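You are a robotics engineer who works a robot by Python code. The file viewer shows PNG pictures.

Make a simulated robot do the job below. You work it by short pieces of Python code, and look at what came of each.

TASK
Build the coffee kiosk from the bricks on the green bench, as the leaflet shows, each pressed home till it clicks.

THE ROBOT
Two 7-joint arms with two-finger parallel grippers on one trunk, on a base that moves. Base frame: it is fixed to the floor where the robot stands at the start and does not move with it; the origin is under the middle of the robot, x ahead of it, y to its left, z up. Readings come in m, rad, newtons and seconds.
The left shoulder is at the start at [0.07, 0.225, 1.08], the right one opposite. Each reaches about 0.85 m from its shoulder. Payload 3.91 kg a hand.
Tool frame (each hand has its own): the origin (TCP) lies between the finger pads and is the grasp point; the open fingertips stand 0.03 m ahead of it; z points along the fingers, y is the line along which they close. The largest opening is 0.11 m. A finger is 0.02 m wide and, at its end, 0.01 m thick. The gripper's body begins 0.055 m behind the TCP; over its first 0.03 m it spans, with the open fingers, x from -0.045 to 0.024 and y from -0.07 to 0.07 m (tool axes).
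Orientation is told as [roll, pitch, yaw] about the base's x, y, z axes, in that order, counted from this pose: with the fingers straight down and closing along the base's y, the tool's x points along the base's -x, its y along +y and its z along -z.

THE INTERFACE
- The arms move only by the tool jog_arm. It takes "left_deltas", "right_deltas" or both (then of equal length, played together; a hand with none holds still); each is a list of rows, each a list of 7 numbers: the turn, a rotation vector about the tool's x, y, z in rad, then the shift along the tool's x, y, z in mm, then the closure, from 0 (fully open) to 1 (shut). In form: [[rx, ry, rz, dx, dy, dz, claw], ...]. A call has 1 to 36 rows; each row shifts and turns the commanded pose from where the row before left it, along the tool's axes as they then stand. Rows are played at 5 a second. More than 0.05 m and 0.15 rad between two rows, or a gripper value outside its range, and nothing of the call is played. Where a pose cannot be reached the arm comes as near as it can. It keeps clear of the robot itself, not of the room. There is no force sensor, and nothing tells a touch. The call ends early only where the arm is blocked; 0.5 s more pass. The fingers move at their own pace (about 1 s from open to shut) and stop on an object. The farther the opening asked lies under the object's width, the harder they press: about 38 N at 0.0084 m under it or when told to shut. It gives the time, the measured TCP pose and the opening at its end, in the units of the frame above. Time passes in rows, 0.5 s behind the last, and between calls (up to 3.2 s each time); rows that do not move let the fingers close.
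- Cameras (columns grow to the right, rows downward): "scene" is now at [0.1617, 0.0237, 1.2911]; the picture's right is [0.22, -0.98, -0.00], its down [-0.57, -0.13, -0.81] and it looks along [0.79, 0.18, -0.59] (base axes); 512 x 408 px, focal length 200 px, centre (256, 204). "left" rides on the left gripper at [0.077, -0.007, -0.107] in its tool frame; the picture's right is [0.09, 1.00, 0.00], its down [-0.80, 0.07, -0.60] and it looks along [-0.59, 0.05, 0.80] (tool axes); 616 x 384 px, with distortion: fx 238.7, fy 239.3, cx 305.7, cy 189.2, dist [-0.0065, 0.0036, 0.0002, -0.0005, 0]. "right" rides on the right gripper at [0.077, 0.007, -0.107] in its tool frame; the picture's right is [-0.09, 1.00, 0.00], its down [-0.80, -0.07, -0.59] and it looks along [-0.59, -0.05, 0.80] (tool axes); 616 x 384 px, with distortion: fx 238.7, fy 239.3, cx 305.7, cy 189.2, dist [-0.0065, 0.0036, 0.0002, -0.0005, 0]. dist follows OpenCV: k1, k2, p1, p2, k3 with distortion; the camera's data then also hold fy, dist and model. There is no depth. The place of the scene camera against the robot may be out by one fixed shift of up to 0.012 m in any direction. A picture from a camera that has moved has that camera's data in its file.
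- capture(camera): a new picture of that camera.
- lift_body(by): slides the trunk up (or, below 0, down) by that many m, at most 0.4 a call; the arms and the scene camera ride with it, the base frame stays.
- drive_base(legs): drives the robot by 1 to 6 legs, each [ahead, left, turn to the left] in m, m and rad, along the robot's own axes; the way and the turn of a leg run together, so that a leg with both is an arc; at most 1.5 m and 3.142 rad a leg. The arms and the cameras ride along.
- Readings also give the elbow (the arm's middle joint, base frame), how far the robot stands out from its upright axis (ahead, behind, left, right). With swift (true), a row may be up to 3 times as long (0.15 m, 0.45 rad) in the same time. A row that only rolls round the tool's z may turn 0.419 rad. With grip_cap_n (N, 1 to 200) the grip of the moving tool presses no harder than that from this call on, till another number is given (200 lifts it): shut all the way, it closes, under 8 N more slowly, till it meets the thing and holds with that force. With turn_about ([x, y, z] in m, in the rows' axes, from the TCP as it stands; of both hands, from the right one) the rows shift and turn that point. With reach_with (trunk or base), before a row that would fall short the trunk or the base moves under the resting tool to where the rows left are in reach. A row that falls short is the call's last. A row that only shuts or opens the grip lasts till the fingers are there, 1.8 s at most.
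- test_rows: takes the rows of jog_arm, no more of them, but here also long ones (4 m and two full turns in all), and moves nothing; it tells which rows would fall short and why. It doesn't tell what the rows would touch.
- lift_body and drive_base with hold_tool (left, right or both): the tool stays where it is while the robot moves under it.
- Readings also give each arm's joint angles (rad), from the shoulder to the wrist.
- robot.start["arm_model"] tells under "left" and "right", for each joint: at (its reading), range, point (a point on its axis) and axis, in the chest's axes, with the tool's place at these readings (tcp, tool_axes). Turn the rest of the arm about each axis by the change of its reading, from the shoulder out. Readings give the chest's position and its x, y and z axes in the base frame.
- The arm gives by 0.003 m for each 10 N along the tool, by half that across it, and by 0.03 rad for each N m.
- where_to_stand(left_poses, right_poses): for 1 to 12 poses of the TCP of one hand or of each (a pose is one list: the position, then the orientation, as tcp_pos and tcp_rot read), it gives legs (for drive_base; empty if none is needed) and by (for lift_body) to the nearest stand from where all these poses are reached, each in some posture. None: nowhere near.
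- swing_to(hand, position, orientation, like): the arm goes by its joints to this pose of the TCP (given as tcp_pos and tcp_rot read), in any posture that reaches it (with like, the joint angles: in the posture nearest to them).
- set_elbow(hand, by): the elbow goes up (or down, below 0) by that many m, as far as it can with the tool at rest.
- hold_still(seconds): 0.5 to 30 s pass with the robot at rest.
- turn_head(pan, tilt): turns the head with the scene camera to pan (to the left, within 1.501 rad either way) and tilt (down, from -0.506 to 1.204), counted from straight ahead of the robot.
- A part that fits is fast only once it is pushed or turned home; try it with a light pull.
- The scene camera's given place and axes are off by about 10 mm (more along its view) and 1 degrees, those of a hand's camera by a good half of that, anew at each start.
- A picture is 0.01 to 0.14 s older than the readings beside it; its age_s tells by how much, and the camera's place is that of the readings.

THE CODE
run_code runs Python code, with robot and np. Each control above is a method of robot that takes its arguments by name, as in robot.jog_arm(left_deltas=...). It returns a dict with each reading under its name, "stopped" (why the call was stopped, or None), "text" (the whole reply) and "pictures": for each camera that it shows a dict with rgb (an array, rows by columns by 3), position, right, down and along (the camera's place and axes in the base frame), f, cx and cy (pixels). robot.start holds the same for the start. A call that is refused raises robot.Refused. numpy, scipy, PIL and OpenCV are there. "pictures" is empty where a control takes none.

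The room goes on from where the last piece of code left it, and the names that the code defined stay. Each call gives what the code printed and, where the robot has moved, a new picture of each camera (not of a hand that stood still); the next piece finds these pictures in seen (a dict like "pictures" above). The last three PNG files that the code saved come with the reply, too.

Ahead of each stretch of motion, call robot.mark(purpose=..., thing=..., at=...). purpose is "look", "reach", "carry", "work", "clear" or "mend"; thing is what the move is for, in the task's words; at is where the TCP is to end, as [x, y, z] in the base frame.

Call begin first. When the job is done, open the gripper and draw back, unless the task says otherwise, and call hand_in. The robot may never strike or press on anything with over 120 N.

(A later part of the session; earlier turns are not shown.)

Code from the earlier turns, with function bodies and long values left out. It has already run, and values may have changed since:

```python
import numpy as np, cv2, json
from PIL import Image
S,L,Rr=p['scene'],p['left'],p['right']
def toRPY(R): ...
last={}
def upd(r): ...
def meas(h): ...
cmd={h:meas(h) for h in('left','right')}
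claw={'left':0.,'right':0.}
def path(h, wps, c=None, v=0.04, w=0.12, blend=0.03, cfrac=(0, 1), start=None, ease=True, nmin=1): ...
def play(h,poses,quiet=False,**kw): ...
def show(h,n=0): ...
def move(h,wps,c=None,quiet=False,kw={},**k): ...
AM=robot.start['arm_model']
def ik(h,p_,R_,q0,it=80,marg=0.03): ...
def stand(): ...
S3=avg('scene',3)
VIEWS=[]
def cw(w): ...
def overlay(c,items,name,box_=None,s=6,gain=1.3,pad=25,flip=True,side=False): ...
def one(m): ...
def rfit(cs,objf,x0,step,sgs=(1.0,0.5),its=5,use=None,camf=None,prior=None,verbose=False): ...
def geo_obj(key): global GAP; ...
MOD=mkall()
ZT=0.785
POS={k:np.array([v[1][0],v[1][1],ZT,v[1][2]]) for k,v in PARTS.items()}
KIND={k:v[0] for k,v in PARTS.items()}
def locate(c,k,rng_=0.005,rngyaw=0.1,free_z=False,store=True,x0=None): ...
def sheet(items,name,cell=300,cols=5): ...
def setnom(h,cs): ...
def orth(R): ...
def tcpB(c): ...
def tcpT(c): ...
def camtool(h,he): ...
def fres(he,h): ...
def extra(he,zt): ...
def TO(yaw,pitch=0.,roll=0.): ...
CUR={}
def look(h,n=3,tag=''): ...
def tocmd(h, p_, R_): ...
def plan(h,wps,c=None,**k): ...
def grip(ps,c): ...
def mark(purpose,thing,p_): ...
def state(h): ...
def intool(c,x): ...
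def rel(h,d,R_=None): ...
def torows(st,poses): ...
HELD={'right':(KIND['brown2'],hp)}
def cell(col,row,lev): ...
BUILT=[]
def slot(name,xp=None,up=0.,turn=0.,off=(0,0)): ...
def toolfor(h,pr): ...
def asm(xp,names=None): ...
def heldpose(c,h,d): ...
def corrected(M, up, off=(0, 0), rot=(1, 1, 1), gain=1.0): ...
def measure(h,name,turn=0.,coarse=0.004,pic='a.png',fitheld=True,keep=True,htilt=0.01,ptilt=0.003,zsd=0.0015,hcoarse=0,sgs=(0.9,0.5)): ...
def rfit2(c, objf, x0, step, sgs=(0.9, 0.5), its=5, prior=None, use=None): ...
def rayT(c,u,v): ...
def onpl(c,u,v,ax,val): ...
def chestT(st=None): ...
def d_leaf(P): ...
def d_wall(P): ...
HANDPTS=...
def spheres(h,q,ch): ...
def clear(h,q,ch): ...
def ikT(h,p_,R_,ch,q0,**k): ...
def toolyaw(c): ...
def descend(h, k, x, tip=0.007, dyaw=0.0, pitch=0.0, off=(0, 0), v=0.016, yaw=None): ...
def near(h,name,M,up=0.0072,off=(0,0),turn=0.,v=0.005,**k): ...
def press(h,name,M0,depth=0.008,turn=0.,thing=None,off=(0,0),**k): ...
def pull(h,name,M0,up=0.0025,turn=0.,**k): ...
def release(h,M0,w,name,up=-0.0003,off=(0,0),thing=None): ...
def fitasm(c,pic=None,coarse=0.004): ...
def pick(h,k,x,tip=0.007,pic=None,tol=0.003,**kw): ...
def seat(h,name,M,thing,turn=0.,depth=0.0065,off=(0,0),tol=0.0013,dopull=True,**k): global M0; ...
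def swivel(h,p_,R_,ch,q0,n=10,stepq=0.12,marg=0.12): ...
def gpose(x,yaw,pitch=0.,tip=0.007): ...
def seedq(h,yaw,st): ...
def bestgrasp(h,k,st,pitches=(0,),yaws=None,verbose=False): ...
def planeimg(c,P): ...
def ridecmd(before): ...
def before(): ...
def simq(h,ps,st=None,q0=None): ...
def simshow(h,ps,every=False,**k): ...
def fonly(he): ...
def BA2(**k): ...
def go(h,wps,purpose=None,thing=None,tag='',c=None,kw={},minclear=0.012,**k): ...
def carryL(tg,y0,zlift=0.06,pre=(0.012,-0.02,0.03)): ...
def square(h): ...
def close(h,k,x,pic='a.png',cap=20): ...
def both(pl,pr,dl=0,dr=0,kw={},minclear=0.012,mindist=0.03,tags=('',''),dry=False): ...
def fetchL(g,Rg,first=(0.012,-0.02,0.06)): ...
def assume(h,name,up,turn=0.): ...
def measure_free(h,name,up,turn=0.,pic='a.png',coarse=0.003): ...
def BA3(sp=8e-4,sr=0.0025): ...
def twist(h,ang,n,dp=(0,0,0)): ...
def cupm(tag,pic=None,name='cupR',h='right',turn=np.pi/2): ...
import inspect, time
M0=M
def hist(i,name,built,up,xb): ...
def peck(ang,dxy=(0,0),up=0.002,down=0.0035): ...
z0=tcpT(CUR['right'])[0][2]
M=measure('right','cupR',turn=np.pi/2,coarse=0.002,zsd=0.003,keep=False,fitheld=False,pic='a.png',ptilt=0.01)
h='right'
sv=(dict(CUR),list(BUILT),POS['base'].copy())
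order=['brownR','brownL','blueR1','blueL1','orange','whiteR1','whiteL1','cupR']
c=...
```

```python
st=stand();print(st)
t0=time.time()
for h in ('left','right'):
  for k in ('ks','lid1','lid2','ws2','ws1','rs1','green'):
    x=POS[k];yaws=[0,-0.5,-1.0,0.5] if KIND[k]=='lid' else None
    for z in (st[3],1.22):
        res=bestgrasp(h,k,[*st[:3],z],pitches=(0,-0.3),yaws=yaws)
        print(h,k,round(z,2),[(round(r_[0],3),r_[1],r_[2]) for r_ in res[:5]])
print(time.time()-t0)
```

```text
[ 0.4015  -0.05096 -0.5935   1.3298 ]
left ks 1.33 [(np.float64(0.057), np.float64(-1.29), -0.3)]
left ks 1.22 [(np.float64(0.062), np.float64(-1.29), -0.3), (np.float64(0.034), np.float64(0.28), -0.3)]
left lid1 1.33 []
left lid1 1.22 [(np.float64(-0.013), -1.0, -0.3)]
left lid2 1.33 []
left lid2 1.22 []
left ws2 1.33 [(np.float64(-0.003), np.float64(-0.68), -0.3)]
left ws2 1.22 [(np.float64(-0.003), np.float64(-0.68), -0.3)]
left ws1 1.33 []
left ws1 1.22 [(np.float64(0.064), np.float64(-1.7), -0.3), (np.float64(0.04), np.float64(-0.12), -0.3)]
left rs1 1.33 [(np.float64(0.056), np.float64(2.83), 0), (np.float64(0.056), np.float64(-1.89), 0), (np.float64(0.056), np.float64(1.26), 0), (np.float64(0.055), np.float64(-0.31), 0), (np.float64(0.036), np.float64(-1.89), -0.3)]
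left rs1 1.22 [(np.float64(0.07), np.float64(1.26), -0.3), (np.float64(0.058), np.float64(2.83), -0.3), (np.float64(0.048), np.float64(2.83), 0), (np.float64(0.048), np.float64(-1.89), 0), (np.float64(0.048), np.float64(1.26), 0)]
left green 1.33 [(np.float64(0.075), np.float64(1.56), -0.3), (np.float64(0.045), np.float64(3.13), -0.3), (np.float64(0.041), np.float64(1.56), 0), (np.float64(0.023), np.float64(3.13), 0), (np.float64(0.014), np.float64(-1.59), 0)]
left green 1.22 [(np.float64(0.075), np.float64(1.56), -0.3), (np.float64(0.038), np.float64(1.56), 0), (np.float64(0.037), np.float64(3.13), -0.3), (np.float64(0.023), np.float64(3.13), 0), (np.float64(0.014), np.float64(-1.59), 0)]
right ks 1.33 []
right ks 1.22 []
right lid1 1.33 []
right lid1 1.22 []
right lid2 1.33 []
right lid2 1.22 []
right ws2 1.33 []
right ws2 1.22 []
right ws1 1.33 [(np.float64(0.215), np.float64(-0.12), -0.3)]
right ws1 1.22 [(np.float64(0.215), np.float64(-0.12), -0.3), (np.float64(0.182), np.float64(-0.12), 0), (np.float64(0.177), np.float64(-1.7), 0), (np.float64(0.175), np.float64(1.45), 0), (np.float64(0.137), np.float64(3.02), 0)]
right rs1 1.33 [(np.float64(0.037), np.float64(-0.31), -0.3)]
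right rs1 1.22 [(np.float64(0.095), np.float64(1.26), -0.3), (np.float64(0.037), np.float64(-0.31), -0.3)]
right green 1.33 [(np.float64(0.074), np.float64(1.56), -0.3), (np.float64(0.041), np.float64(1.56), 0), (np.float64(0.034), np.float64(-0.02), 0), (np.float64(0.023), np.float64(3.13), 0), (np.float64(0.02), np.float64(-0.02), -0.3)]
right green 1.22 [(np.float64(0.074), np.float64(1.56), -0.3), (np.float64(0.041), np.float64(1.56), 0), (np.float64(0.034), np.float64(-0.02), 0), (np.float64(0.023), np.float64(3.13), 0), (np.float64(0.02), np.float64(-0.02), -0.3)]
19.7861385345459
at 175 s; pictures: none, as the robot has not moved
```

```python
def best(h,p_,R_,st,n=4):
    ch=chestT(st);qs=swivel(h,p_,R_,ch,seedq(h,toRPY(R_)[2],st),n=n)
    if not qs: return None
    cl=[clear(h,q,ch) for q in qs];i=int(np.argmax([min(c_[0],c_[2]) for c_ in cl]));return round(float(min(cl[i][0],cl[i][2])),3),qs[i]
def ppose(name,yaw,pitch=0,tip=0.007,up=0.):
    p_,_=slot(name,up=up);Rg=TO(yaw,pitch);return p_+[0,0,tip+0.01*abs(np.sin(pitch))]-Rg[:,2]*0.03,Rg
yb=POS['base'][3]
jobs=[('ks',gpose(POS['ks'],0.284)),('ks@',ppose('ks',yb)),('lid1',gpose(POS['lid1'],0.0,-0.12,0.001)),('lid2',gpose(POS['lid2'],0.0,-0.12,0.001)),
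 ('lidL@1.6',ppose('lidL',1.65,-0.12,0.001)),('lidR@1.6',ppose('lidR',1.65,-0.12,0.001)),('lidR@0',ppose('lidR',0.08,-0.12,0.001)),('green',gpose(POS['green'],1.555,0,0.001)),('green@',ppose('green',yb+1.571,0,0.001)),
 ('ws2',gpose(POS['ws2'],0.888,-0.25)),('ws2b',gpose(POS['ws2'],-0.682,-0.25)),('s3@',ppose('s3',yb)),('s3@pi',ppose('s3',yb+np.pi)),('s1@1.6',ppose('s1',yb+1.571)),('s1@-1.6',ppose('s1',yb-1.571))]
t0=time.time()
for st in ([0.351,-0.416,0.77,1.20],[0.351,-0.48,0.77,1.20],[0.37,-0.45,0.77,1.25],[0.40,-0.45,0.6,1.25],[0.40,-0.42,0.77,1.329],[0.40,-0.50,0.95,1.329]):
    print(st,[(n,(lambda b:b and (b[0],round(float(b[1][3]),2)))(best('right',*pz,st))) for n,pz in jobs])
print(time.time()-t0); print(HANDPTS)
```

```text
[0.351, -0.416, 0.77, 1.2] [('ks', (0.073, 1.29)), ('ks@', None), ('lid1', (0.022, 0.98)), ('lid2', (0.035, 1.29)), ('lidL@1.6', (0.106, 2.39)), ('lidR@1.6', None), ('lidR@0', None), ('green', (0.041, 1.74)), ('green@', (0.068, 2.25)), ('ws2', (-0.014, 0.93)), ('ws2b', (-0.007, 0.44)), ('s3@', None), ('s3@pi', None), ('s1@1.6', (0.059, 2.21)), ('s1@-1.6', (0.076, 2.25))]
[0.351, -0.48, 0.77, 1.2] [('ks', (0.073, 1.08)), ('ks@', None), ('lid1', (0.022, 0.75)), ('lid2', (0.036, 1.24)), ('lidL@1.6', (0.106, 2.19)), ('lidR@1.6', (0.132, 2.29)), ('lidR@0', None), ('green', (0.041, 1.52)), ('green@', (0.068, 2.03)), ('ws2', (-0.014, 0.64)), ('ws2b', None), ('s3@', None), ('s3@pi', (0.115, 2.2)), ('s1@1.6', (0.059, 1.98)), ('s1@-1.6', (0.075, 1.98))]
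[0.37, -0.45, 0.77, 1.25] [('ks', (0.073, 1.21)), ('ks@', None), ('lid1', (0.022, 0.88)), ('lid2', (0.034, 1.27)), ('lidL@1.6', (0.106, 2.2)), ('lidR@1.6', (0.132, 2.29)), ('lidR@0', (0.127, 2.26)), ('green', (0.041, 1.61)), ('green@', (0.068, 2.08)), ('ws2', (-0.014, 0.81)), ('ws2b', None), ('s3@', None), ('s3@pi', (0.115, 2.25)), ('s1@1.6', (0.059, 2.05)), ('s1@-1.6', (0.076, 2.1))]
[0.4, -0.45, 0.6, 1.25] [('ks', (0.073, 1.17)), ('ks@', None), ('lid1', (0.022, 0.81)), ('lid2', (0.034, 1.28)), ('lidL@1.6', (0.106, 2.09)), ('lidR@1.6', (0.132, 2.19)), ('lidR@0', (0.127, 2.19)), ('green', (0.041, 1.49)), ('green@', (0.068, 1.97)), ('ws2', (-0.014, 0.68)), ('ws2b', None), ('s3@', None), ('s3@pi', (0.115, 2.15)), ('s1@1.6', (0.059, 1.93)), ('s1@-1.6', (0.076, 1.93))]
[0.4, -0.42, 0.77, 1.329] [('ks', (0.068, 1.21)), ('ks@', None), ('lid1', (0.022, 0.91)), ('lid2', (0.032, 1.24)), ('lidL@1.6', (0.106, 2.09)), ('lidR@1.6', (0.132, 2.17)), ('lidR@0', (0.127, 2.07)), ('green', (0.041, 1.5)), ('green@', (0.068, 2.04)), ('ws2', (-0.014, 0.85)), ('ws2b', None), ('s3@', None), ('s3@pi', (0.115, 2.2)), ('s1@1.6', (0.059, 2.02)), ('s1@-1.6', (0.076, 2.04))]
[0.4, -0.5, 0.95, 1.329] [('ks', (0.07, 1.18)), ('ks@', None), ('lid1', None), ('lid2', None), ('lidL@1.6', (0.106, 1.99)), ('lidR@1.6', (0.132, 2.08)), ('lidR@0', (0.127, 1.96)), ('green', (0.041, 1.49)), ('green@', (0.068, 1.93)), ('ws2', (-0.014, 0.81)), ('ws2b', None), ('s3@', None), ('s3@pi', (0.115, 2.1)), ('s1@1.6', (0.059, 1.9)), ('s1@-1.6', (0.076, 1.9))]
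5.412697792053223
[[-0.043 -0.07  -0.057  0.004]
 [-0.043 -0.07  -0.085  0.004]
 [-0.043 -0.07  -0.11   0.004]
 [-0.043 -0.035 -0.057  0.004]
 [-0.043 -0.035 -0.085  0.004]
 [-0.043 -0.035 -0.11   0.004]
 [-0.043  0.    -0.057  0.004]
 [-0.043  0.    -0.085  0.004]
 [-0.043  0.    -0.11   0.004]
 [-0.043  0.035 -0.057  0.004]
 [-0.043  0.035 -0.085  0.004]
 [-0.043  0.035 -0.11   0.004]
 [-0.043  0.07  -0.057  0.004]
 [-0.043  0.07  -0.085  0.004]
 [-0.043  0.07  -0.11   0.004]
 [-0.01  -0.07  -0.057  0.004]
 [-0.01  -0.07  -0.085  0.004]
 [-0.01  -0.07  -0.11   0.004]
 [-0.01  -0.035 -0.057  0.004]
 [-0.01  -0.035 -0.085  0.004]
 [-0.01  -0.035 -0.11   0.004]
 [-0.01   0.    -0.057  0.004]
 [-0.01   0.    -0.085  0.004]
 [-0.01   0.    -0.11   0.004]
 [-0.01   0.035 -0.057  0.004]
 [-0.01   0.035 -0.085  0.004]
 [-0.01   0.035 -0.11   0.004]
 [-0.01   0.07  -0.057  0.004]
 [-0.01   0.07  -0.085  0.004]
 [-0.01   0.07  -0.11   0.004]
 [ 0.022 -0.07  -0.057  0.004]
 [ 0.022 -0.07  -0.085  0.004]
 [ 0.022 -0.07  -0.11   0.004]
 [ 0.022 -0.035 -0.057  0.004]
 [ 0.022 -0.035 -0.085  0.004]
 [ 0.022 -0.035 -0.11   0.004]
 [ 0.022  0.    -0.057  0.004]
 [ 0.022  0.    -0.085  0.004]
 [ 0.022  0.    -0.11   0.004]
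 [ 0.022  0.035 -0.057  0.004]
 [ 0.022  0.035 -0.085  0.004]
 [ 0.022  0.035 -0.11   0.004]
 [ 0.022  0.07  -0.057  0.004]
 [ 0.022  0.07  -0.085  0.004]
 [ 0.022  0.07  -0.11   0.004]
 [ 0.083  0.    -0.115  0.034]
 [ 0.05   0.    -0.135  0.02 ]]
at 175 s; pictures: none, as the robot has not moved
```

```python
prev=None
for v in VIEWS:
    s_=np.round(v['stand'],2)
    if prev is None or np.abs(s_-prev).max()>0.02: print(v['id'],v['tag'],np.round(v['stand'],3))
    prev=s_
rng=np.random.default_rng(0)
def best(h,p_,R_,st,n=4,tries=8):
    ch=chestT(st);q0=seedq(h,toRPY(R_)[2],st);qs=[]
    for i in range(tries):
        qs=swivel(h,p_,R_,ch,np.clip(q0+(rng.normal(size=7)*0.5 if i else 0),*(AM[h]['range'].T+[[0.15],[-0.15]])),n=n)
        if qs: break
    if not qs: return None
    cl=[clear(h,q,ch) for q in qs];i=int(np.argmax([min(c_[0],c_[2]) for c_ in cl]));return round(float(min(cl[i][0],cl[i][2])),3),qs[i]
for st in ([0.351,-0.416,0.77,1.20],[0.40,-0.42,0.77,1.329],[0.40,-0.45,0.6,1.28]):
    for n,pz in jobs:
        if n in('ks@','s3@','lidR@0','lidR@1.6'):
            b=best('right',*pz,st);print(st,n,b and (b[0],b[1].round(2)))
ims=[cv2.resize(v['rgb'],None,fx=1.5,fy=1.5,interpolation=cv2.INTER_CUBIC) for v in (S,S3)]
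Image.fromarray((255*(np.concatenate(ims,1)/255.)**0.7).astype(np.uint8)).save('a.png')
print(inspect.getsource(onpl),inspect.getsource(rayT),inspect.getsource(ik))
```

```text
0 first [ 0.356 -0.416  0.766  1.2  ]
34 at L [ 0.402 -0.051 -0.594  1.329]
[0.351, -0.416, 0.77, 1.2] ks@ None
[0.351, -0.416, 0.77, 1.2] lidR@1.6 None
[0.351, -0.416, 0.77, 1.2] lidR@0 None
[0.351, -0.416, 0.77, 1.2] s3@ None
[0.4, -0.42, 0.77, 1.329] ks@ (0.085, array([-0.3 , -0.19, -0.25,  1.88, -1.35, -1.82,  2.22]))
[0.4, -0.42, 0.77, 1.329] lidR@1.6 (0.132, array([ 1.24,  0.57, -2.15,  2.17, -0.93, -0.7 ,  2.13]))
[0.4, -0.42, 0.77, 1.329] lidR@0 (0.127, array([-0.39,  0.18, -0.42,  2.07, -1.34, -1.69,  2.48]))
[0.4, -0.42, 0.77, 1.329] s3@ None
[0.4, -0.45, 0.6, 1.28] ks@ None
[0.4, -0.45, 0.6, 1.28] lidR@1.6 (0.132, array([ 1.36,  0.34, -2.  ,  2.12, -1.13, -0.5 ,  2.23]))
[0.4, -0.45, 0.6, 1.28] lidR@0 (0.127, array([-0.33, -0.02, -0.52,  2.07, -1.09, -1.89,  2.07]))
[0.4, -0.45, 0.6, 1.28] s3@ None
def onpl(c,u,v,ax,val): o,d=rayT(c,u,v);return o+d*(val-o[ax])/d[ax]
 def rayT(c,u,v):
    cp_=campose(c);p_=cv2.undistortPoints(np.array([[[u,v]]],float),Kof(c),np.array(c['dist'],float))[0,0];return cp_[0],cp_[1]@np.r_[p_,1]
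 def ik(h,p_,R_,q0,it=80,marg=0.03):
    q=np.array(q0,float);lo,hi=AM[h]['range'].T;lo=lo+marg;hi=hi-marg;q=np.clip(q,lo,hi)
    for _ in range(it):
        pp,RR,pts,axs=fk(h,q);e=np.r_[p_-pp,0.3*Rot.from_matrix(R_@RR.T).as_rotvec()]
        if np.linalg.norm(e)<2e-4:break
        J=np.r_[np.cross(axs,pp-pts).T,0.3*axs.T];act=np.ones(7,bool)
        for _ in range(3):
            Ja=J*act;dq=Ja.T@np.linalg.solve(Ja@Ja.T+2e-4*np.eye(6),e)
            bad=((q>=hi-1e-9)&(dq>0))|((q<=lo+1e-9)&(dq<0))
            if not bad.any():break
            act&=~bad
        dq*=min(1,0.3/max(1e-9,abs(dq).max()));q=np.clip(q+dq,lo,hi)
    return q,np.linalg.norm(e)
at 175 s; pictures: a.png
```

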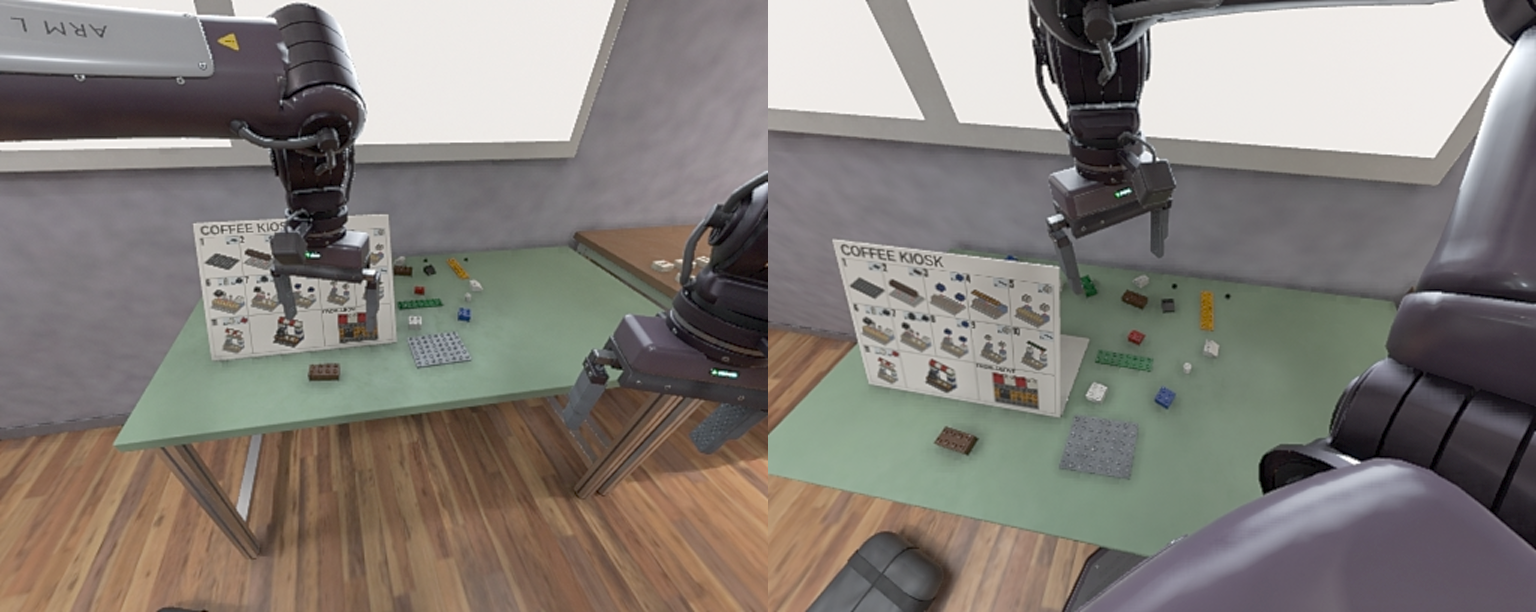

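```python
PEND={'left':[],'right':[]}
def play(h,poses,quiet=False,**kw):
    o='left' if h=='right' else 'right';po=PEND[o];poses=list(poses);PEND[o]=[]
    if po:
        n=max(len(po),len(poses));po=po+[po[-1]]*(n-len(po));poses+=[poses[-1]]*(n-len(poses));ro=torows(cmd[o],po)
    rows=torows(cmd[h],poses)
    for i in range(0,len(rows),36):
        a={h+'_deltas':rows[i:i+36]}
        if po: a[o+'_deltas']=ro[i:i+36]
        r=upd(robot.jog_arm(**a,**kw))
        if r['stopped']:
            print('STOPPED',r['stopped']);print(r['text']);cmd[h]=meas(h);claw[h]=rows[min(i+35,len(rows)-1)][6]
            if po: cmd[o]=meas(o);claw[o]=ro[min(i+35,len(rows)-1)][6]
            return r
    cmd[h]=poses[-1][:2];claw[h]=poses[-1][2]
    if po: cmd[o]=po[-1][:2];claw[o]=po[-1][2];look(o,tag='along')
    if not quiet: show(h,len(rows))
    return r
def queue(h,wps,c=None,**k):
    ps=plan(h,wps,c,**k);o=simshow(h,ps);t=robot.test_rows(**{h+'_deltas':torows(cmd[h],ps)[:36]})['text']
    if 'every row' not in t: raise RuntimeError(t)
    if min(min(a[2][0],a[2][2]) for a in o)<0.012: raise RuntimeError('clearance')
    PEND[h]=ps
def held_fix(h,dz=-0.0005):
    k,(hp,hR)=HELD[h];HELD[h]=(k,(hp+np.array([-0.56*dz,0,dz]),hR))
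c=look('left',tag='pre k22 again');xk,cost=locate(c,'k22',0.004,0.06);print(xk,cost);state('left')
tp,tR=tcpT(CUR['right']);WAITR=np.array([0.575,-0.575,0.90])
queue('right',[(tp+[0,0,0.045],tR),(tp+[-0.02,-0.07,0.055],TO(2.27)),(WAITR,TO(2.07))],c=cw(0.05),cfrac=(0.45,1),blend=0.02)
mark('reach','black 2x2 brick',gpose(xk,xk[3]-np.pi)[0])
x1=pick('left','k22',xk,dyaw=-np.pi,pic='a.png');held_fix('left')
```

```text
[ 0.94159 -0.0133   0.77924  0.42359] 0.249
  tool(T) [ 0.94436 -0.01194  0.8577 ] [ 0.0063 -0.0038 -2.728 ] cam-read mm [-0.3 -1.8  0.3] cmd-tool mm [-1.1 -0.5 -1.4] mrad [ 4. -4.  1.] w 0.0458
sim rows 10 max err 0.0002 leaflet (np.float64(0.123), 'body') row 0 wall (np.float64(0.401), 'cam') row 1 end q [ 1.66  0.98 -2.28  1.67 -0.93 -0.01 -0.42]
k22 down: part from fingertips fwd,left,up mm [-2.4 -0.6 -6.2] yaw err 0.003 cost 0.35 cmd-tool [ 1.2 -1.2  0.7]
k22 closed: w 0.0309 t 179.7 in tool mm [ 2.3  0.2 36.2] rot [-0.005  0.002  3.139] cost 0.247
at 180 s; pictures: scene, right, left, a.png
```

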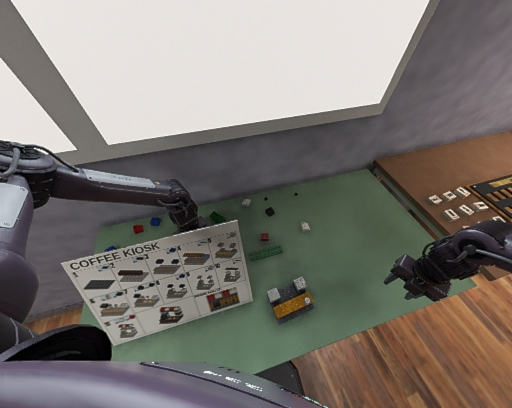

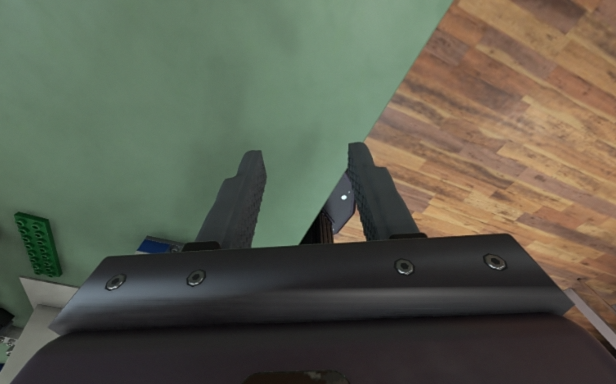

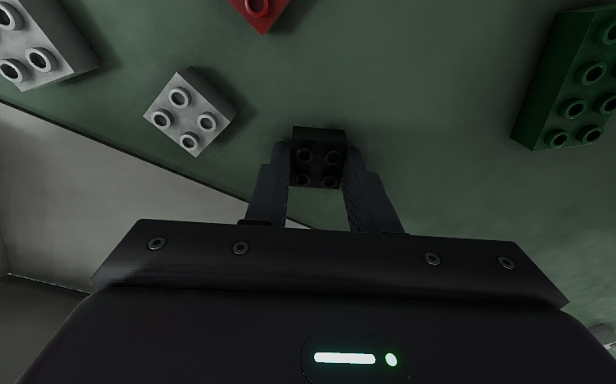

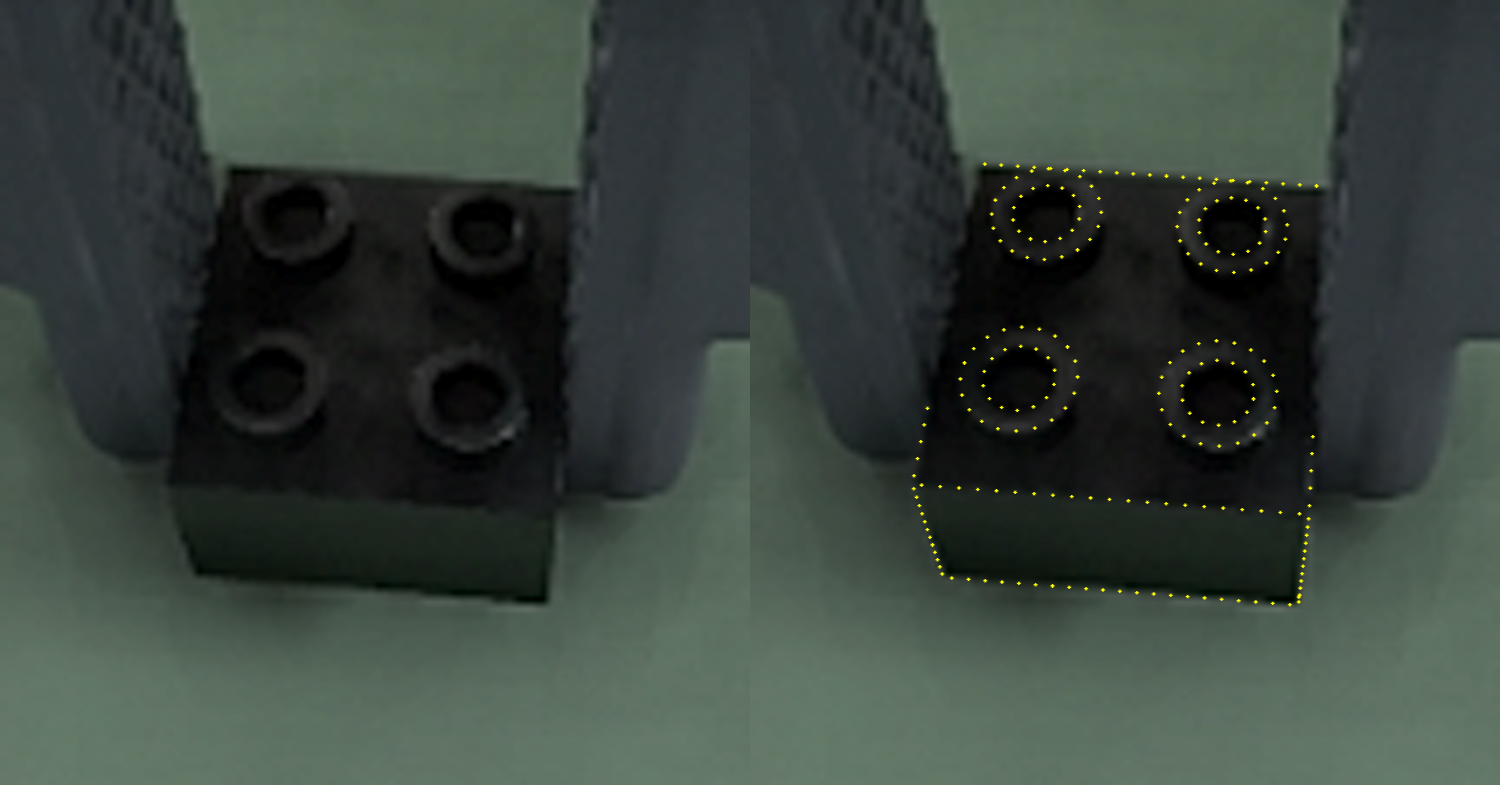

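```python
h='left'
tg=toolfor(h,slot('k22',up=0.022));print(tg[0],toRPY(tg[1]))
c=go(h,carryL(tg,-2.72),'carry','black 2x2 brick','hover k22',kw=dict(grip_cap_n=200),blend=0.033,v=0.042)
M=measure(h,'k22',coarse=0.006,pic='a.png')
```

```text
[ 0.63023 -0.2459   0.86936] [ 0.       0.00289 -3.06101]
sim rows 20 max err 0.0 leaflet (np.float64(0.039), 'wrist') row 0 wall (np.float64(0.049), 'cam') row 4 end q [ 1.36  0.04 -2.04  1.72 -1.13 -0.28  0.77]
hover k22 rows 20 t 184.1 q [ 1.32  0.06 -2.01  1.73 -1.16 -0.32  0.76] clear 0.08 cam 0.248 upper
  tool(T) [ 0.62913 -0.24586  0.8689 ] [-0.0054  0.0001 -3.0596] cam-read mm [ 0.  -0.7  0. ] cmd-tool mm [1.3 0.2 0.8] mrad [-4. -5. -2.] w 0.0306
k22 err mm [-2.62  0.13 22.03] mrad [ 4. -3.  3.] cost 0.41 | plate [ 0.6523 -0.2762  0.7784  0.0784  0.0006  0.0033] | held [ 2.3  0.2 36.4] d [-0.3 -0.   0.7  0.3 -0.1  2.1]
at 184 s; pictures: scene, left, a.png
```

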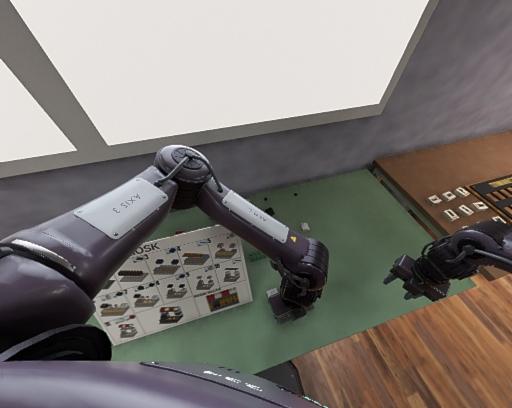

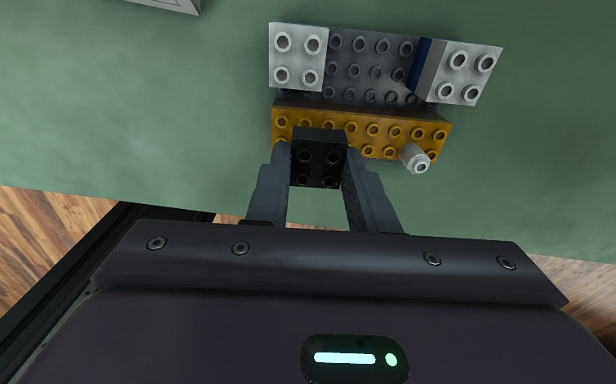

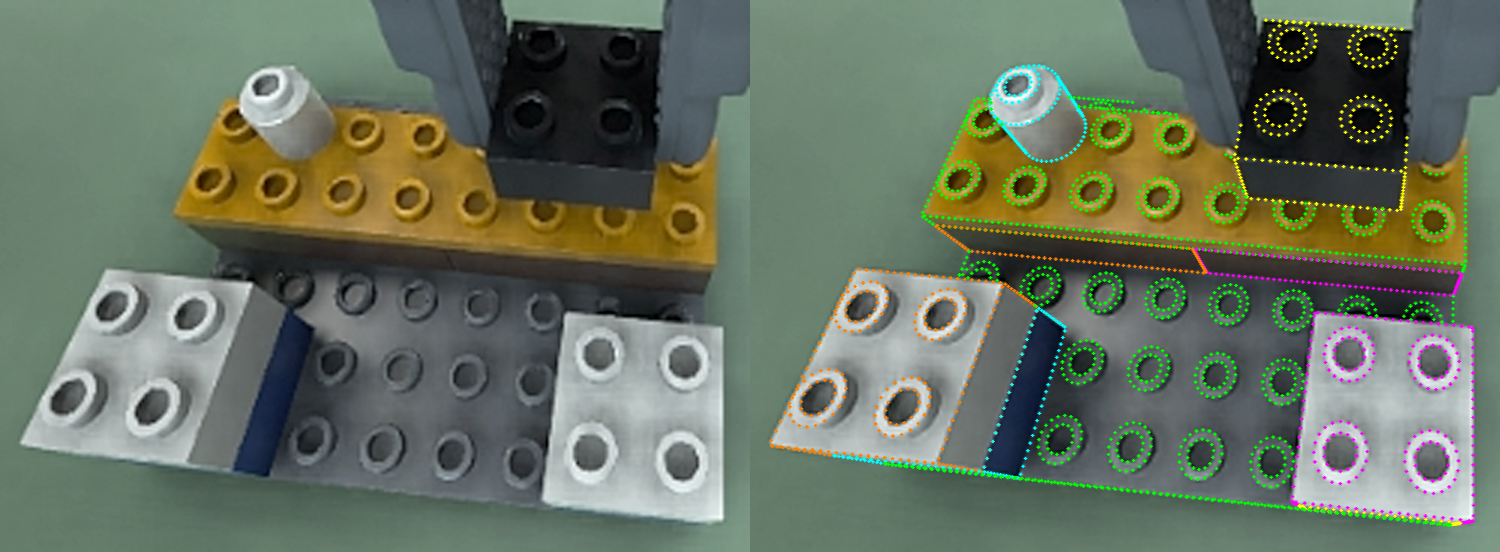

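```python
_measure=measure
def measure(h,name,**k):
    M=_measure(h,name,**k)
    if k.get('fitheld',True):
        tR=tcpT(CUR[h])[1];M['e']=M['e']+M['Rp'].T@tR@np.array([0.00025,0,-0.00045])
    return M
M=seat('left','k22',M,'black 2x2 brick')
```

```text
k22 err mm [0.42 1.12 7.21] mrad [  2. -11.   2.] cost 0.405 | plate [ 0.6521 -0.2769  0.7786  0.0814  0.      0.004 ] | held [ 2.2  0.2 36.5] d [-0.1  0.   0.1 -0.5  0.2  1.6]
Traceback (most recent call last):
  File "code112", line 7, in <module>
    M=seat('left','k22',M,'black 2x2 brick')
  File "code47", line 5, in seat
    if np.linalg.norm(M0['e'][:2])>tol or abs(M0['er'][2])>0.02: raise RuntimeError('not aligned')
                                                                 ^^^^^^^^^^^^^^^^^^^^^^^^^^^^^^^^^
RuntimeError: not aligned
at 186 s; pictures: scene, left
```

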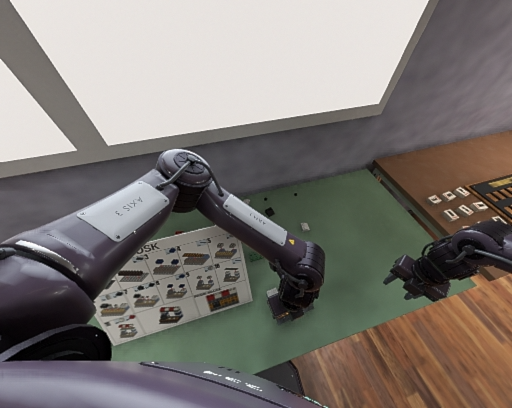

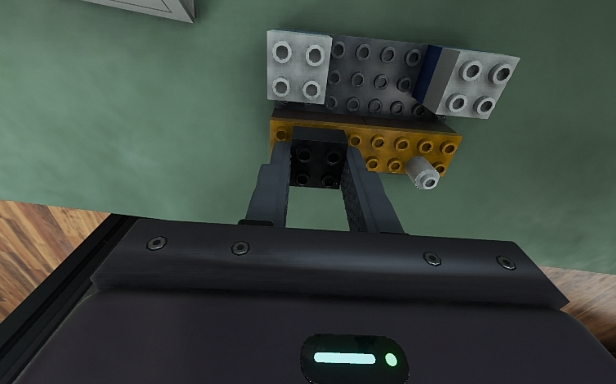

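```python
def land(h,name,M0,turn=0.,thing=None,gain=1.,to=0.0018,**k):
    if thing: mark('work',thing,toolfor(h,slot(name,turn=turn))[0])
    b=corrected(M0,0.0052,rot=(0.3,0.3,1),gain=gain);a=corrected(M0,to,rot=(0.3,0.3,1),gain=gain)
    ps=path(h,[b],v=0.003,ease=False,nmin=2);ps+=path(h,[a],v=0.002,ease=False,start=b)
    r=play(h,ps,quiet=True);look(h,tag='land '+name);k.setdefault('pic',None);M=measure(h,name,turn=turn,coarse=0.002,**k);M['to']=to;return M
def caught(M): return M['e'][2]<0.0038 and np.linalg.norm(M['e'][:2])<0.0005
def home(h,name,Ml,depth=0.0065,turn=0.,dopull=True,up=0.0025,**k):
    # from a light landing: straight down, then a light pull
    global M0
    to=Ml.get('to',0.0018);M0=dict(Ml);M0['e']=np.array([0,0,to]);M0['er']=np.zeros(3)
    r=play(h,path(h,[corrected(M0,-depth)],v=0.003,ease=False),quiet=True);look(h,tag='press '+name);M=measure(h,name,turn=turn,coarse=0.002,pic='a.png',**k)
    if M['e'][2]>0.0012 or np.linalg.norm(M['e'][:2])>0.0009: raise RuntimeError('not home')
    if dopull: M=pull(h,name,M0,up=up,turn=turn,pic='b.png',ptilt=0.01,**k)
    return M
Ml=land('left','k22',M0,thing='black 2x2 brick')
if caught(Ml): M=home('left','k22',Ml)
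```

```text
k22 err mm [-0.41  0.03  2.37] mrad [ -5. -11.  -4.] cost 0.4 | plate [ 0.6517 -0.2771  0.7781  0.0773  0.0008  0.0038] | held [ 2.4  0.2 36.2] d [ 0.2 -0.  -0.3  0.   0.1  1.8]
k22 err mm [-0.17  0.15 -0.58] mrad [  1. -11.  -2.] cost 0.384 | plate [ 0.6524 -0.2767  0.779   0.0775  0.0011  0.0035] | held [ 2.6  0.1 36. ] d [ 0.2 -0.1 -0.3 -0.2  0.1  3.2]
k22 err mm [-0.53  0.1  -1.07] mrad [  1. -10.  -3.] cost 0.393 | plate [ 0.6507 -0.2769  0.7808  0.0778 -0.0003  0.011 ] | held [ 2.2  0.2 36.4] d [-0.4  0.1  0.4  0.6 -0.  -1.6]
  hand rose mm 2.3 1.8
at 189 s; pictures: scene, left, a.png, b.png
```

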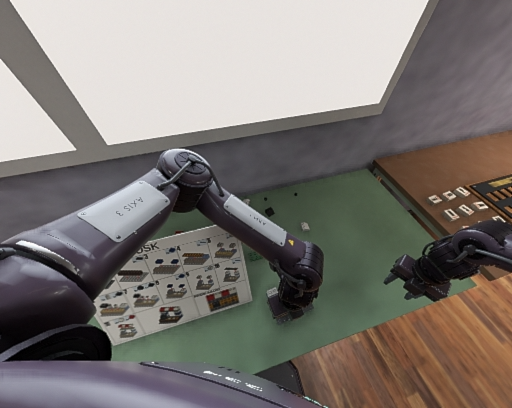

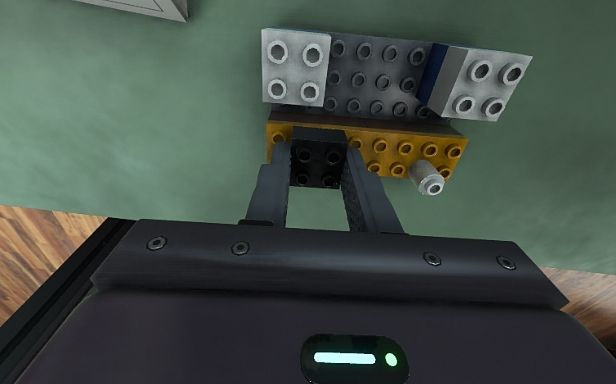

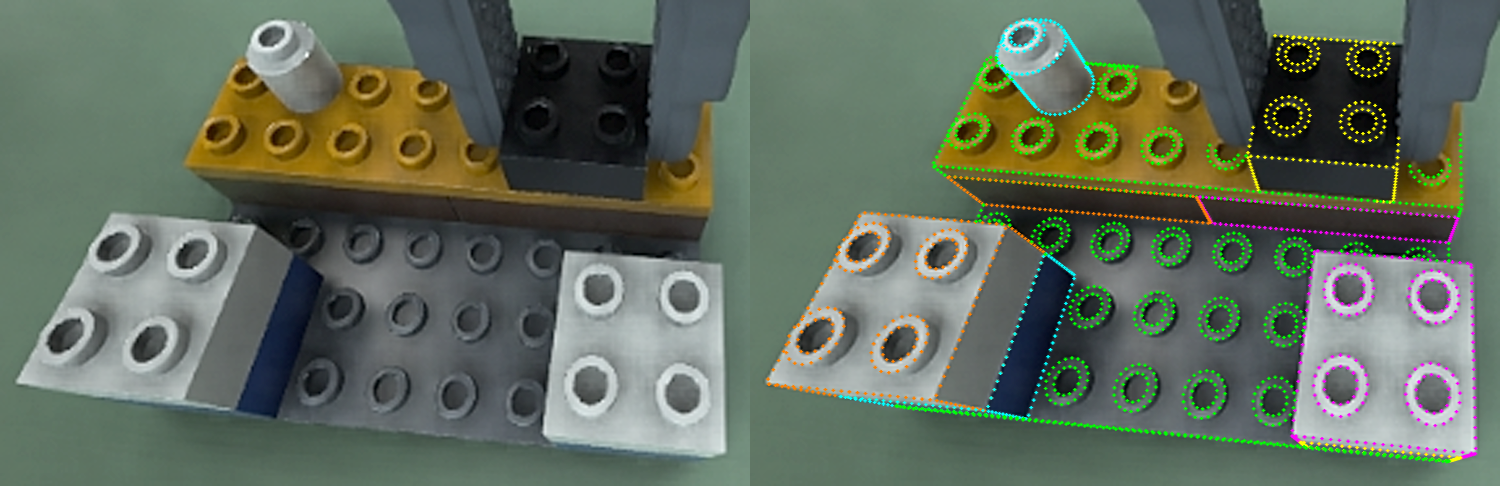

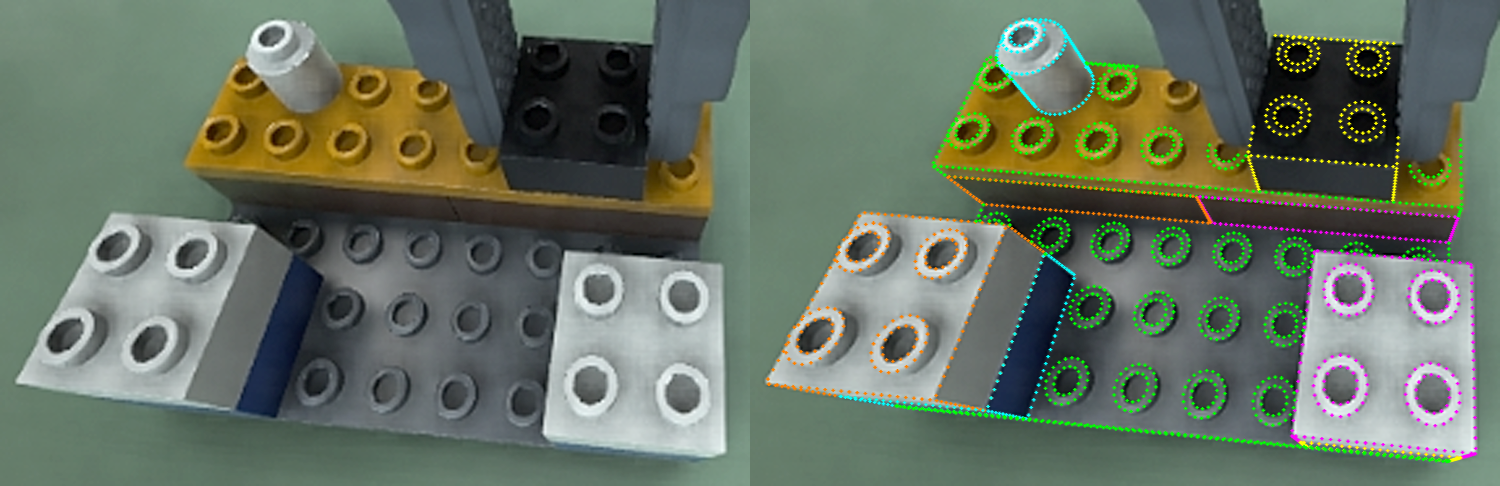

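```python
h='left'
release(h,M0,0.040,'k22',thing='black 2x2 brick')
st=stand()
print([(r_[0],r_[1],r_[2],r_[3]) for r_ in bestgrasp(h,'cup2',st,pitches=(0,),yaws=[-1.3,-1.57,-1.9,-2.3,-2.7,-3.14])])
for yw in (-1.49,-2.3,-3.06): print(yw,best(h,*ppose('cupL',yw),st))
g,Rg=gpose(POS['cup2'],-1.57)
ps=plan(h,fetchL(g,Rg),blend=0.033,v=0.042);o=simshow(h,ps)
```

```text
released k22 w 0.0405 t 190.3
[(np.float64(0.036), -1.3, 0, (np.float64(0.036), 'wrist', np.float64(0.13), 'body')), (np.float64(0.036), -1.57, 0, (np.float64(0.036), 'wrist', np.float64(0.132), 'wrist')), (np.float64(0.036), -1.9, 0, (np.float64(0.036), 'wrist', np.float64(0.132), 'wrist')), (np.float64(0.036), -2.3, 0, (np.float64(0.036), 'wrist', np.float64(0.124), 'cam')), (np.float64(0.036), -2.7, 0, (np.float64(0.036), 'wrist', np.float64(0.104), 'cam')), (np.float64(0.036), -3.14, 0, (np.float64(0.036), 'wrist', np.float64(0.096), 'cam'))]
-1.49 (0.108, array([ 1.23031, -0.03966, -1.9688 ,  1.49741, -1.16421, -0.30849,  2.2158 ]))
-2.3 (0.081, array([ 1.33537, -0.09566, -2.0918 ,  1.51994, -1.06276, -0.20613,  1.48783]))
-3.06 (0.105, array([ 1.23029, -0.03994, -1.96875,  1.49701, -1.16424, -0.30836,  0.64571]))
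sim rows 26 max err 0.0 leaflet (np.float64(0.024), 'body') row 22 wall (np.float64(0.064), 'cam') row 12 end q [ 1.37  1.65 -2.15  1.51 -0.79  0.06  0.47]
at 190 s; pictures: scene, left
```

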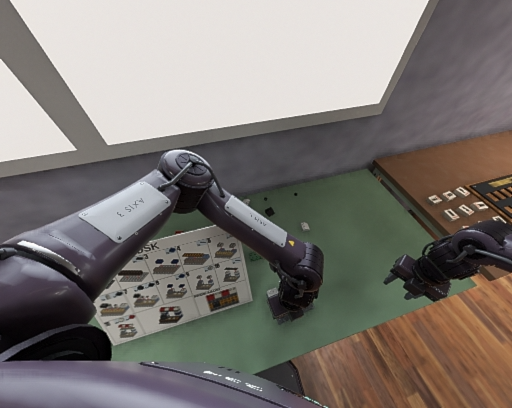

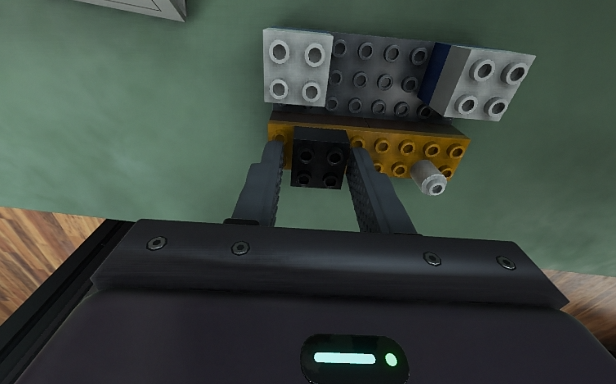

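```python
wp=fetchL(g,Rg);wp[-2]=(g+[0.022,-0.03,0.078],Rg)
c=go(h,wp,'reach','white cup','pre cup2',c=cw(0.034),cfrac=(0.3,1),blend=0.033,v=0.042)
xk,cost=locate(c,'cup2',0.008,0.0);print(xk,cost)
its=[(c,'cup2',xk)]
for k in ('blue4','rs2','white4'):
    try:
        x_,co=locate(c,k,0.006,0.08);print(k,x_.round(4),co,POS[k].round(4));its.append((c,k,x_))
    except Exception as e: print(k,e)
sheet(its[:3],'a.png',cols=3,cell=400)
```

```text
sim rows 26 max err 0.0 leaflet (np.float64(0.038), 'body') row 22 wall (np.float64(0.064), 'cam') row 12 end q [ 1.36  1.65 -2.15  1.51 -0.79  0.06  0.47]
pre cup2 rows 26 t 196.7 q [ 1.17  1.66 -1.97  1.53 -0.76  0.07  0.48] clear 0.037 wrist 0.133 wrist
  tool(T) [0.93611 0.28871 0.85467] [ 0.0018 -0.009  -1.5734] cam-read mm [ 0.5 -0.1  0.9] cmd-tool mm [ 1.  -0.8  1.4] mrad [6. 1. 2.] w 0.0347
[0.93516 0.28909 0.77924 0.     ] 0.273
blue4 [1.009  0.3032 0.7792 0.4056] 0.2 [1.0092 0.3032 0.7792 0.3978]
rs2 [1.0861 0.2095 0.7792 1.7126] 0.16 [1.0859 0.2111 0.7792 1.732 ]
white4 [0.9242 0.1275 0.7792 0.7128] 9 [0.9302 0.1335 0.7792 0.7928]
at 197 s; pictures: scene, left, a.png
```

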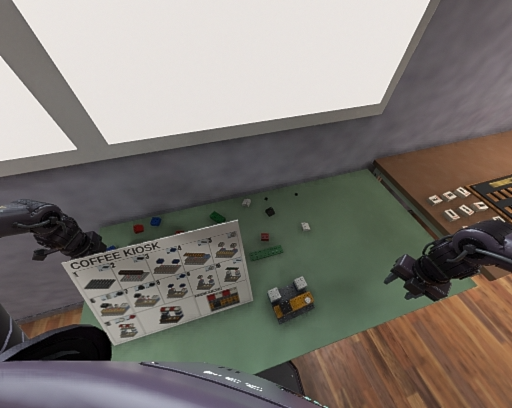

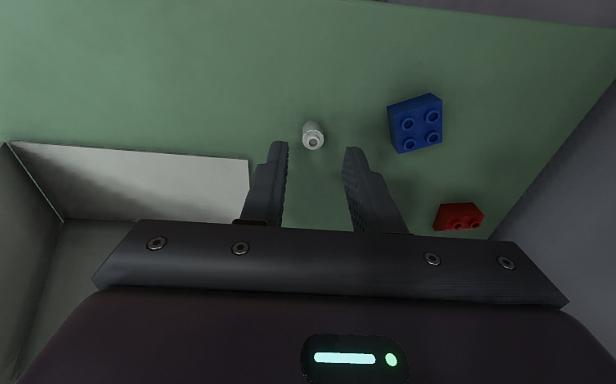

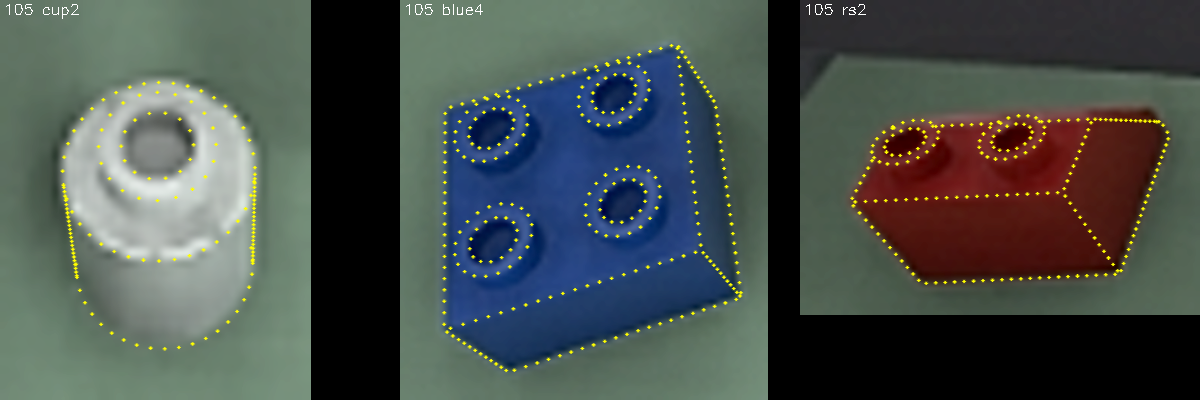

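```python
x1,r=descend(h,'cup2',xk,yaw=-1.57);c=CUR[h];tp,tR=tcpT(c);d=x1[:3]-(tp+tR[:,2]*0.03);print(d*1000)
cd=c
if abs(d@tR[:,1])<0.003 and abs(d@tR[:,0])<0.003 and abs(-d[2]-0.007)<0.0025:
    x1=close(h,'cup2',x1,pic='a.png');c=CUR[h]
    for v in (cd,c):
        tp,tR=tcpT(v)
        for k in ('cup2','blue4'):
            x,cost=locate(v,k,0.003,0.02,free_z=True,store=False);print(v['tag'],k,x.round(4),cost,'below tcp',round((tp[2]-x[2])*1000,2),(intool(v,x)[0]*1000).round(2))
```

```text
cup2 down: part from fingertips fwd,left,up mm [ 0.9  0.7 -9.2] yaw err 1.572 cost 0.28 cmd-tool [ 0.7 -2.8  1.1]
[ 0.70053 -0.90057 -9.22254]
cup2 closed: w 0.0145 t 199.4 in tool mm [-2.7  0.6 41.4] rot [ 0.003 -0.006 -1.569] cost 0.459
down cup2 cup2 [0.936  0.2902 0.7773 0.    ] 0.281 below tcp 39.29 [-0.96  0.76 39.29]
down cup2 blue4 [1.0099 0.3055 0.7788 0.4104] 0.215 below tcp 37.8 [14.45 74.63 37.43]
closed cup2 cup2 [0.9359 0.286  0.774  0.    ] 0.469 below tcp 42.66 [-3.5   0.81 42.64]
closed cup2 blue4 [1.0091 0.3042 0.7789 0.4123] 0.213 below tcp 37.76 [14.58 74.04 37.72]
at 199 s; pictures: scene, left, a.png
```

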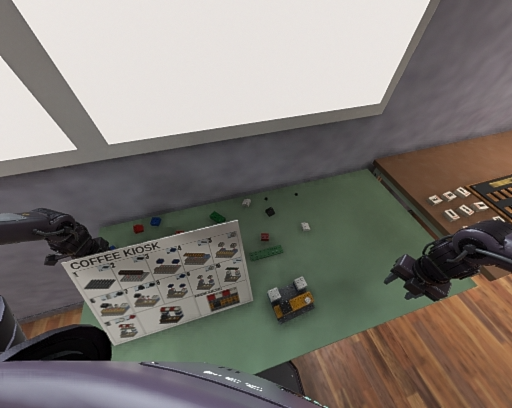

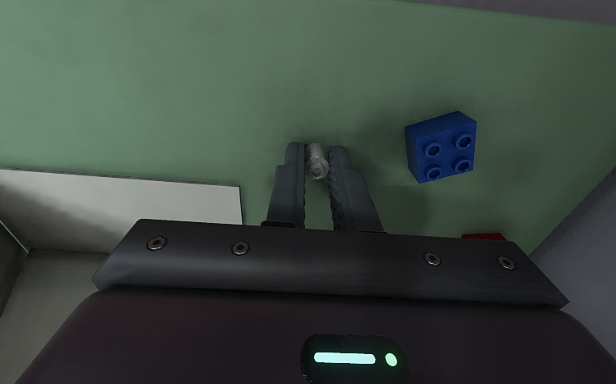

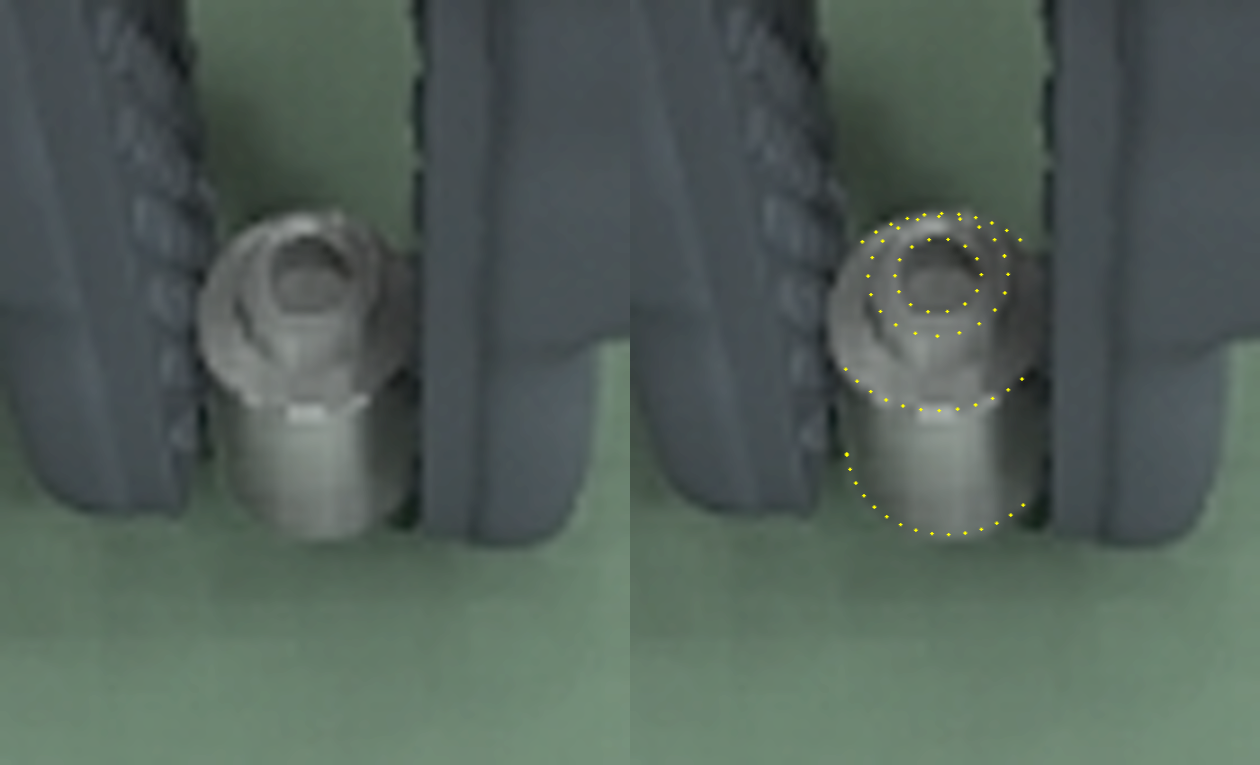

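```python
def fixheld(h,z,pic=None,x0=None):
    # fit only the sideways place of a held round part, with its depth in the tool given
    c=CUR[h];k,(hp,hR)=HELD[h];hp=hp+np.array([-0.54,0,1])*(z-hp[2]);HELD[h]=(k,(hp,hR))
    x,cost,sd=rfit(c,lambda x,c:[(MOD[k],heldpose(c,h,x),0)],np.zeros(6),[3e-4,3e-4,0,0,0,0]);HELD[h]=(k,(hp+x[:3],hR));print('held',(HELD[h][1][0]*1000).round(2),cost)
    if pic: overlay(c,[(MOD[k],heldpose(c,h,np.zeros(6)))],pic,side=True)
fixheld(h,0.0368)
tp,tR=tcpT(CUR[h]);yw=-1.49
Rp_=TO(yw);p_=slot('cupL',up=0.024)[0];tg=(p_-Rp_@HELD[h][1][0],Rp_)
wp=carryL(tg,-1.57);wp[0]=(tp+[0.008,0,0.045],tR);wp.insert(1,(tp+[0.025,-0.03,0.078],tR))
c=go(h,wp,'carry','white cup','hover cupL',kw=dict(grip_cap_n=200),blend=0.033,v=0.042)
M=measure(h,'cupL',coarse=0.006,pic='a.png',fitheld=False)
```

```text
held [-0.26  0.19 36.8 ] 0.486
sim rows 25 max err 0.0001 leaflet (np.float64(0.015), 'cam') row 16 wall (np.float64(0.075), 'wrist') row 7 end q [ 1.35 -0.05 -2.01  1.57 -1.15 -0.22  2.29]
hover cupL rows 25 t 205.6 q [ 1.31 -0.02 -1.95  1.58 -1.2  -0.27  2.28] clear 0.116 body 0.264 upper
  tool(T) [ 0.62925 -0.28631  0.87336] [ 0.0009  0.0039 -1.4868] cam-read mm [-0.4  0.2  0.7] cmd-tool mm [ 0.7 -1.  -0.6] mrad [-3. -1. -2.] w 0.0144
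cupL err mm [-0.93 -1.1  24.95] mrad [ 0. -2.  0.] cost 0.412 | plate [ 0.6535 -0.2753  0.7796  0.086  -0.0022  0.0012] | held [-0.3  0.2 36.8] d [0. 0. 0. 0. 0. 0.]
at 206 s; pictures: scene, left, a.png
```

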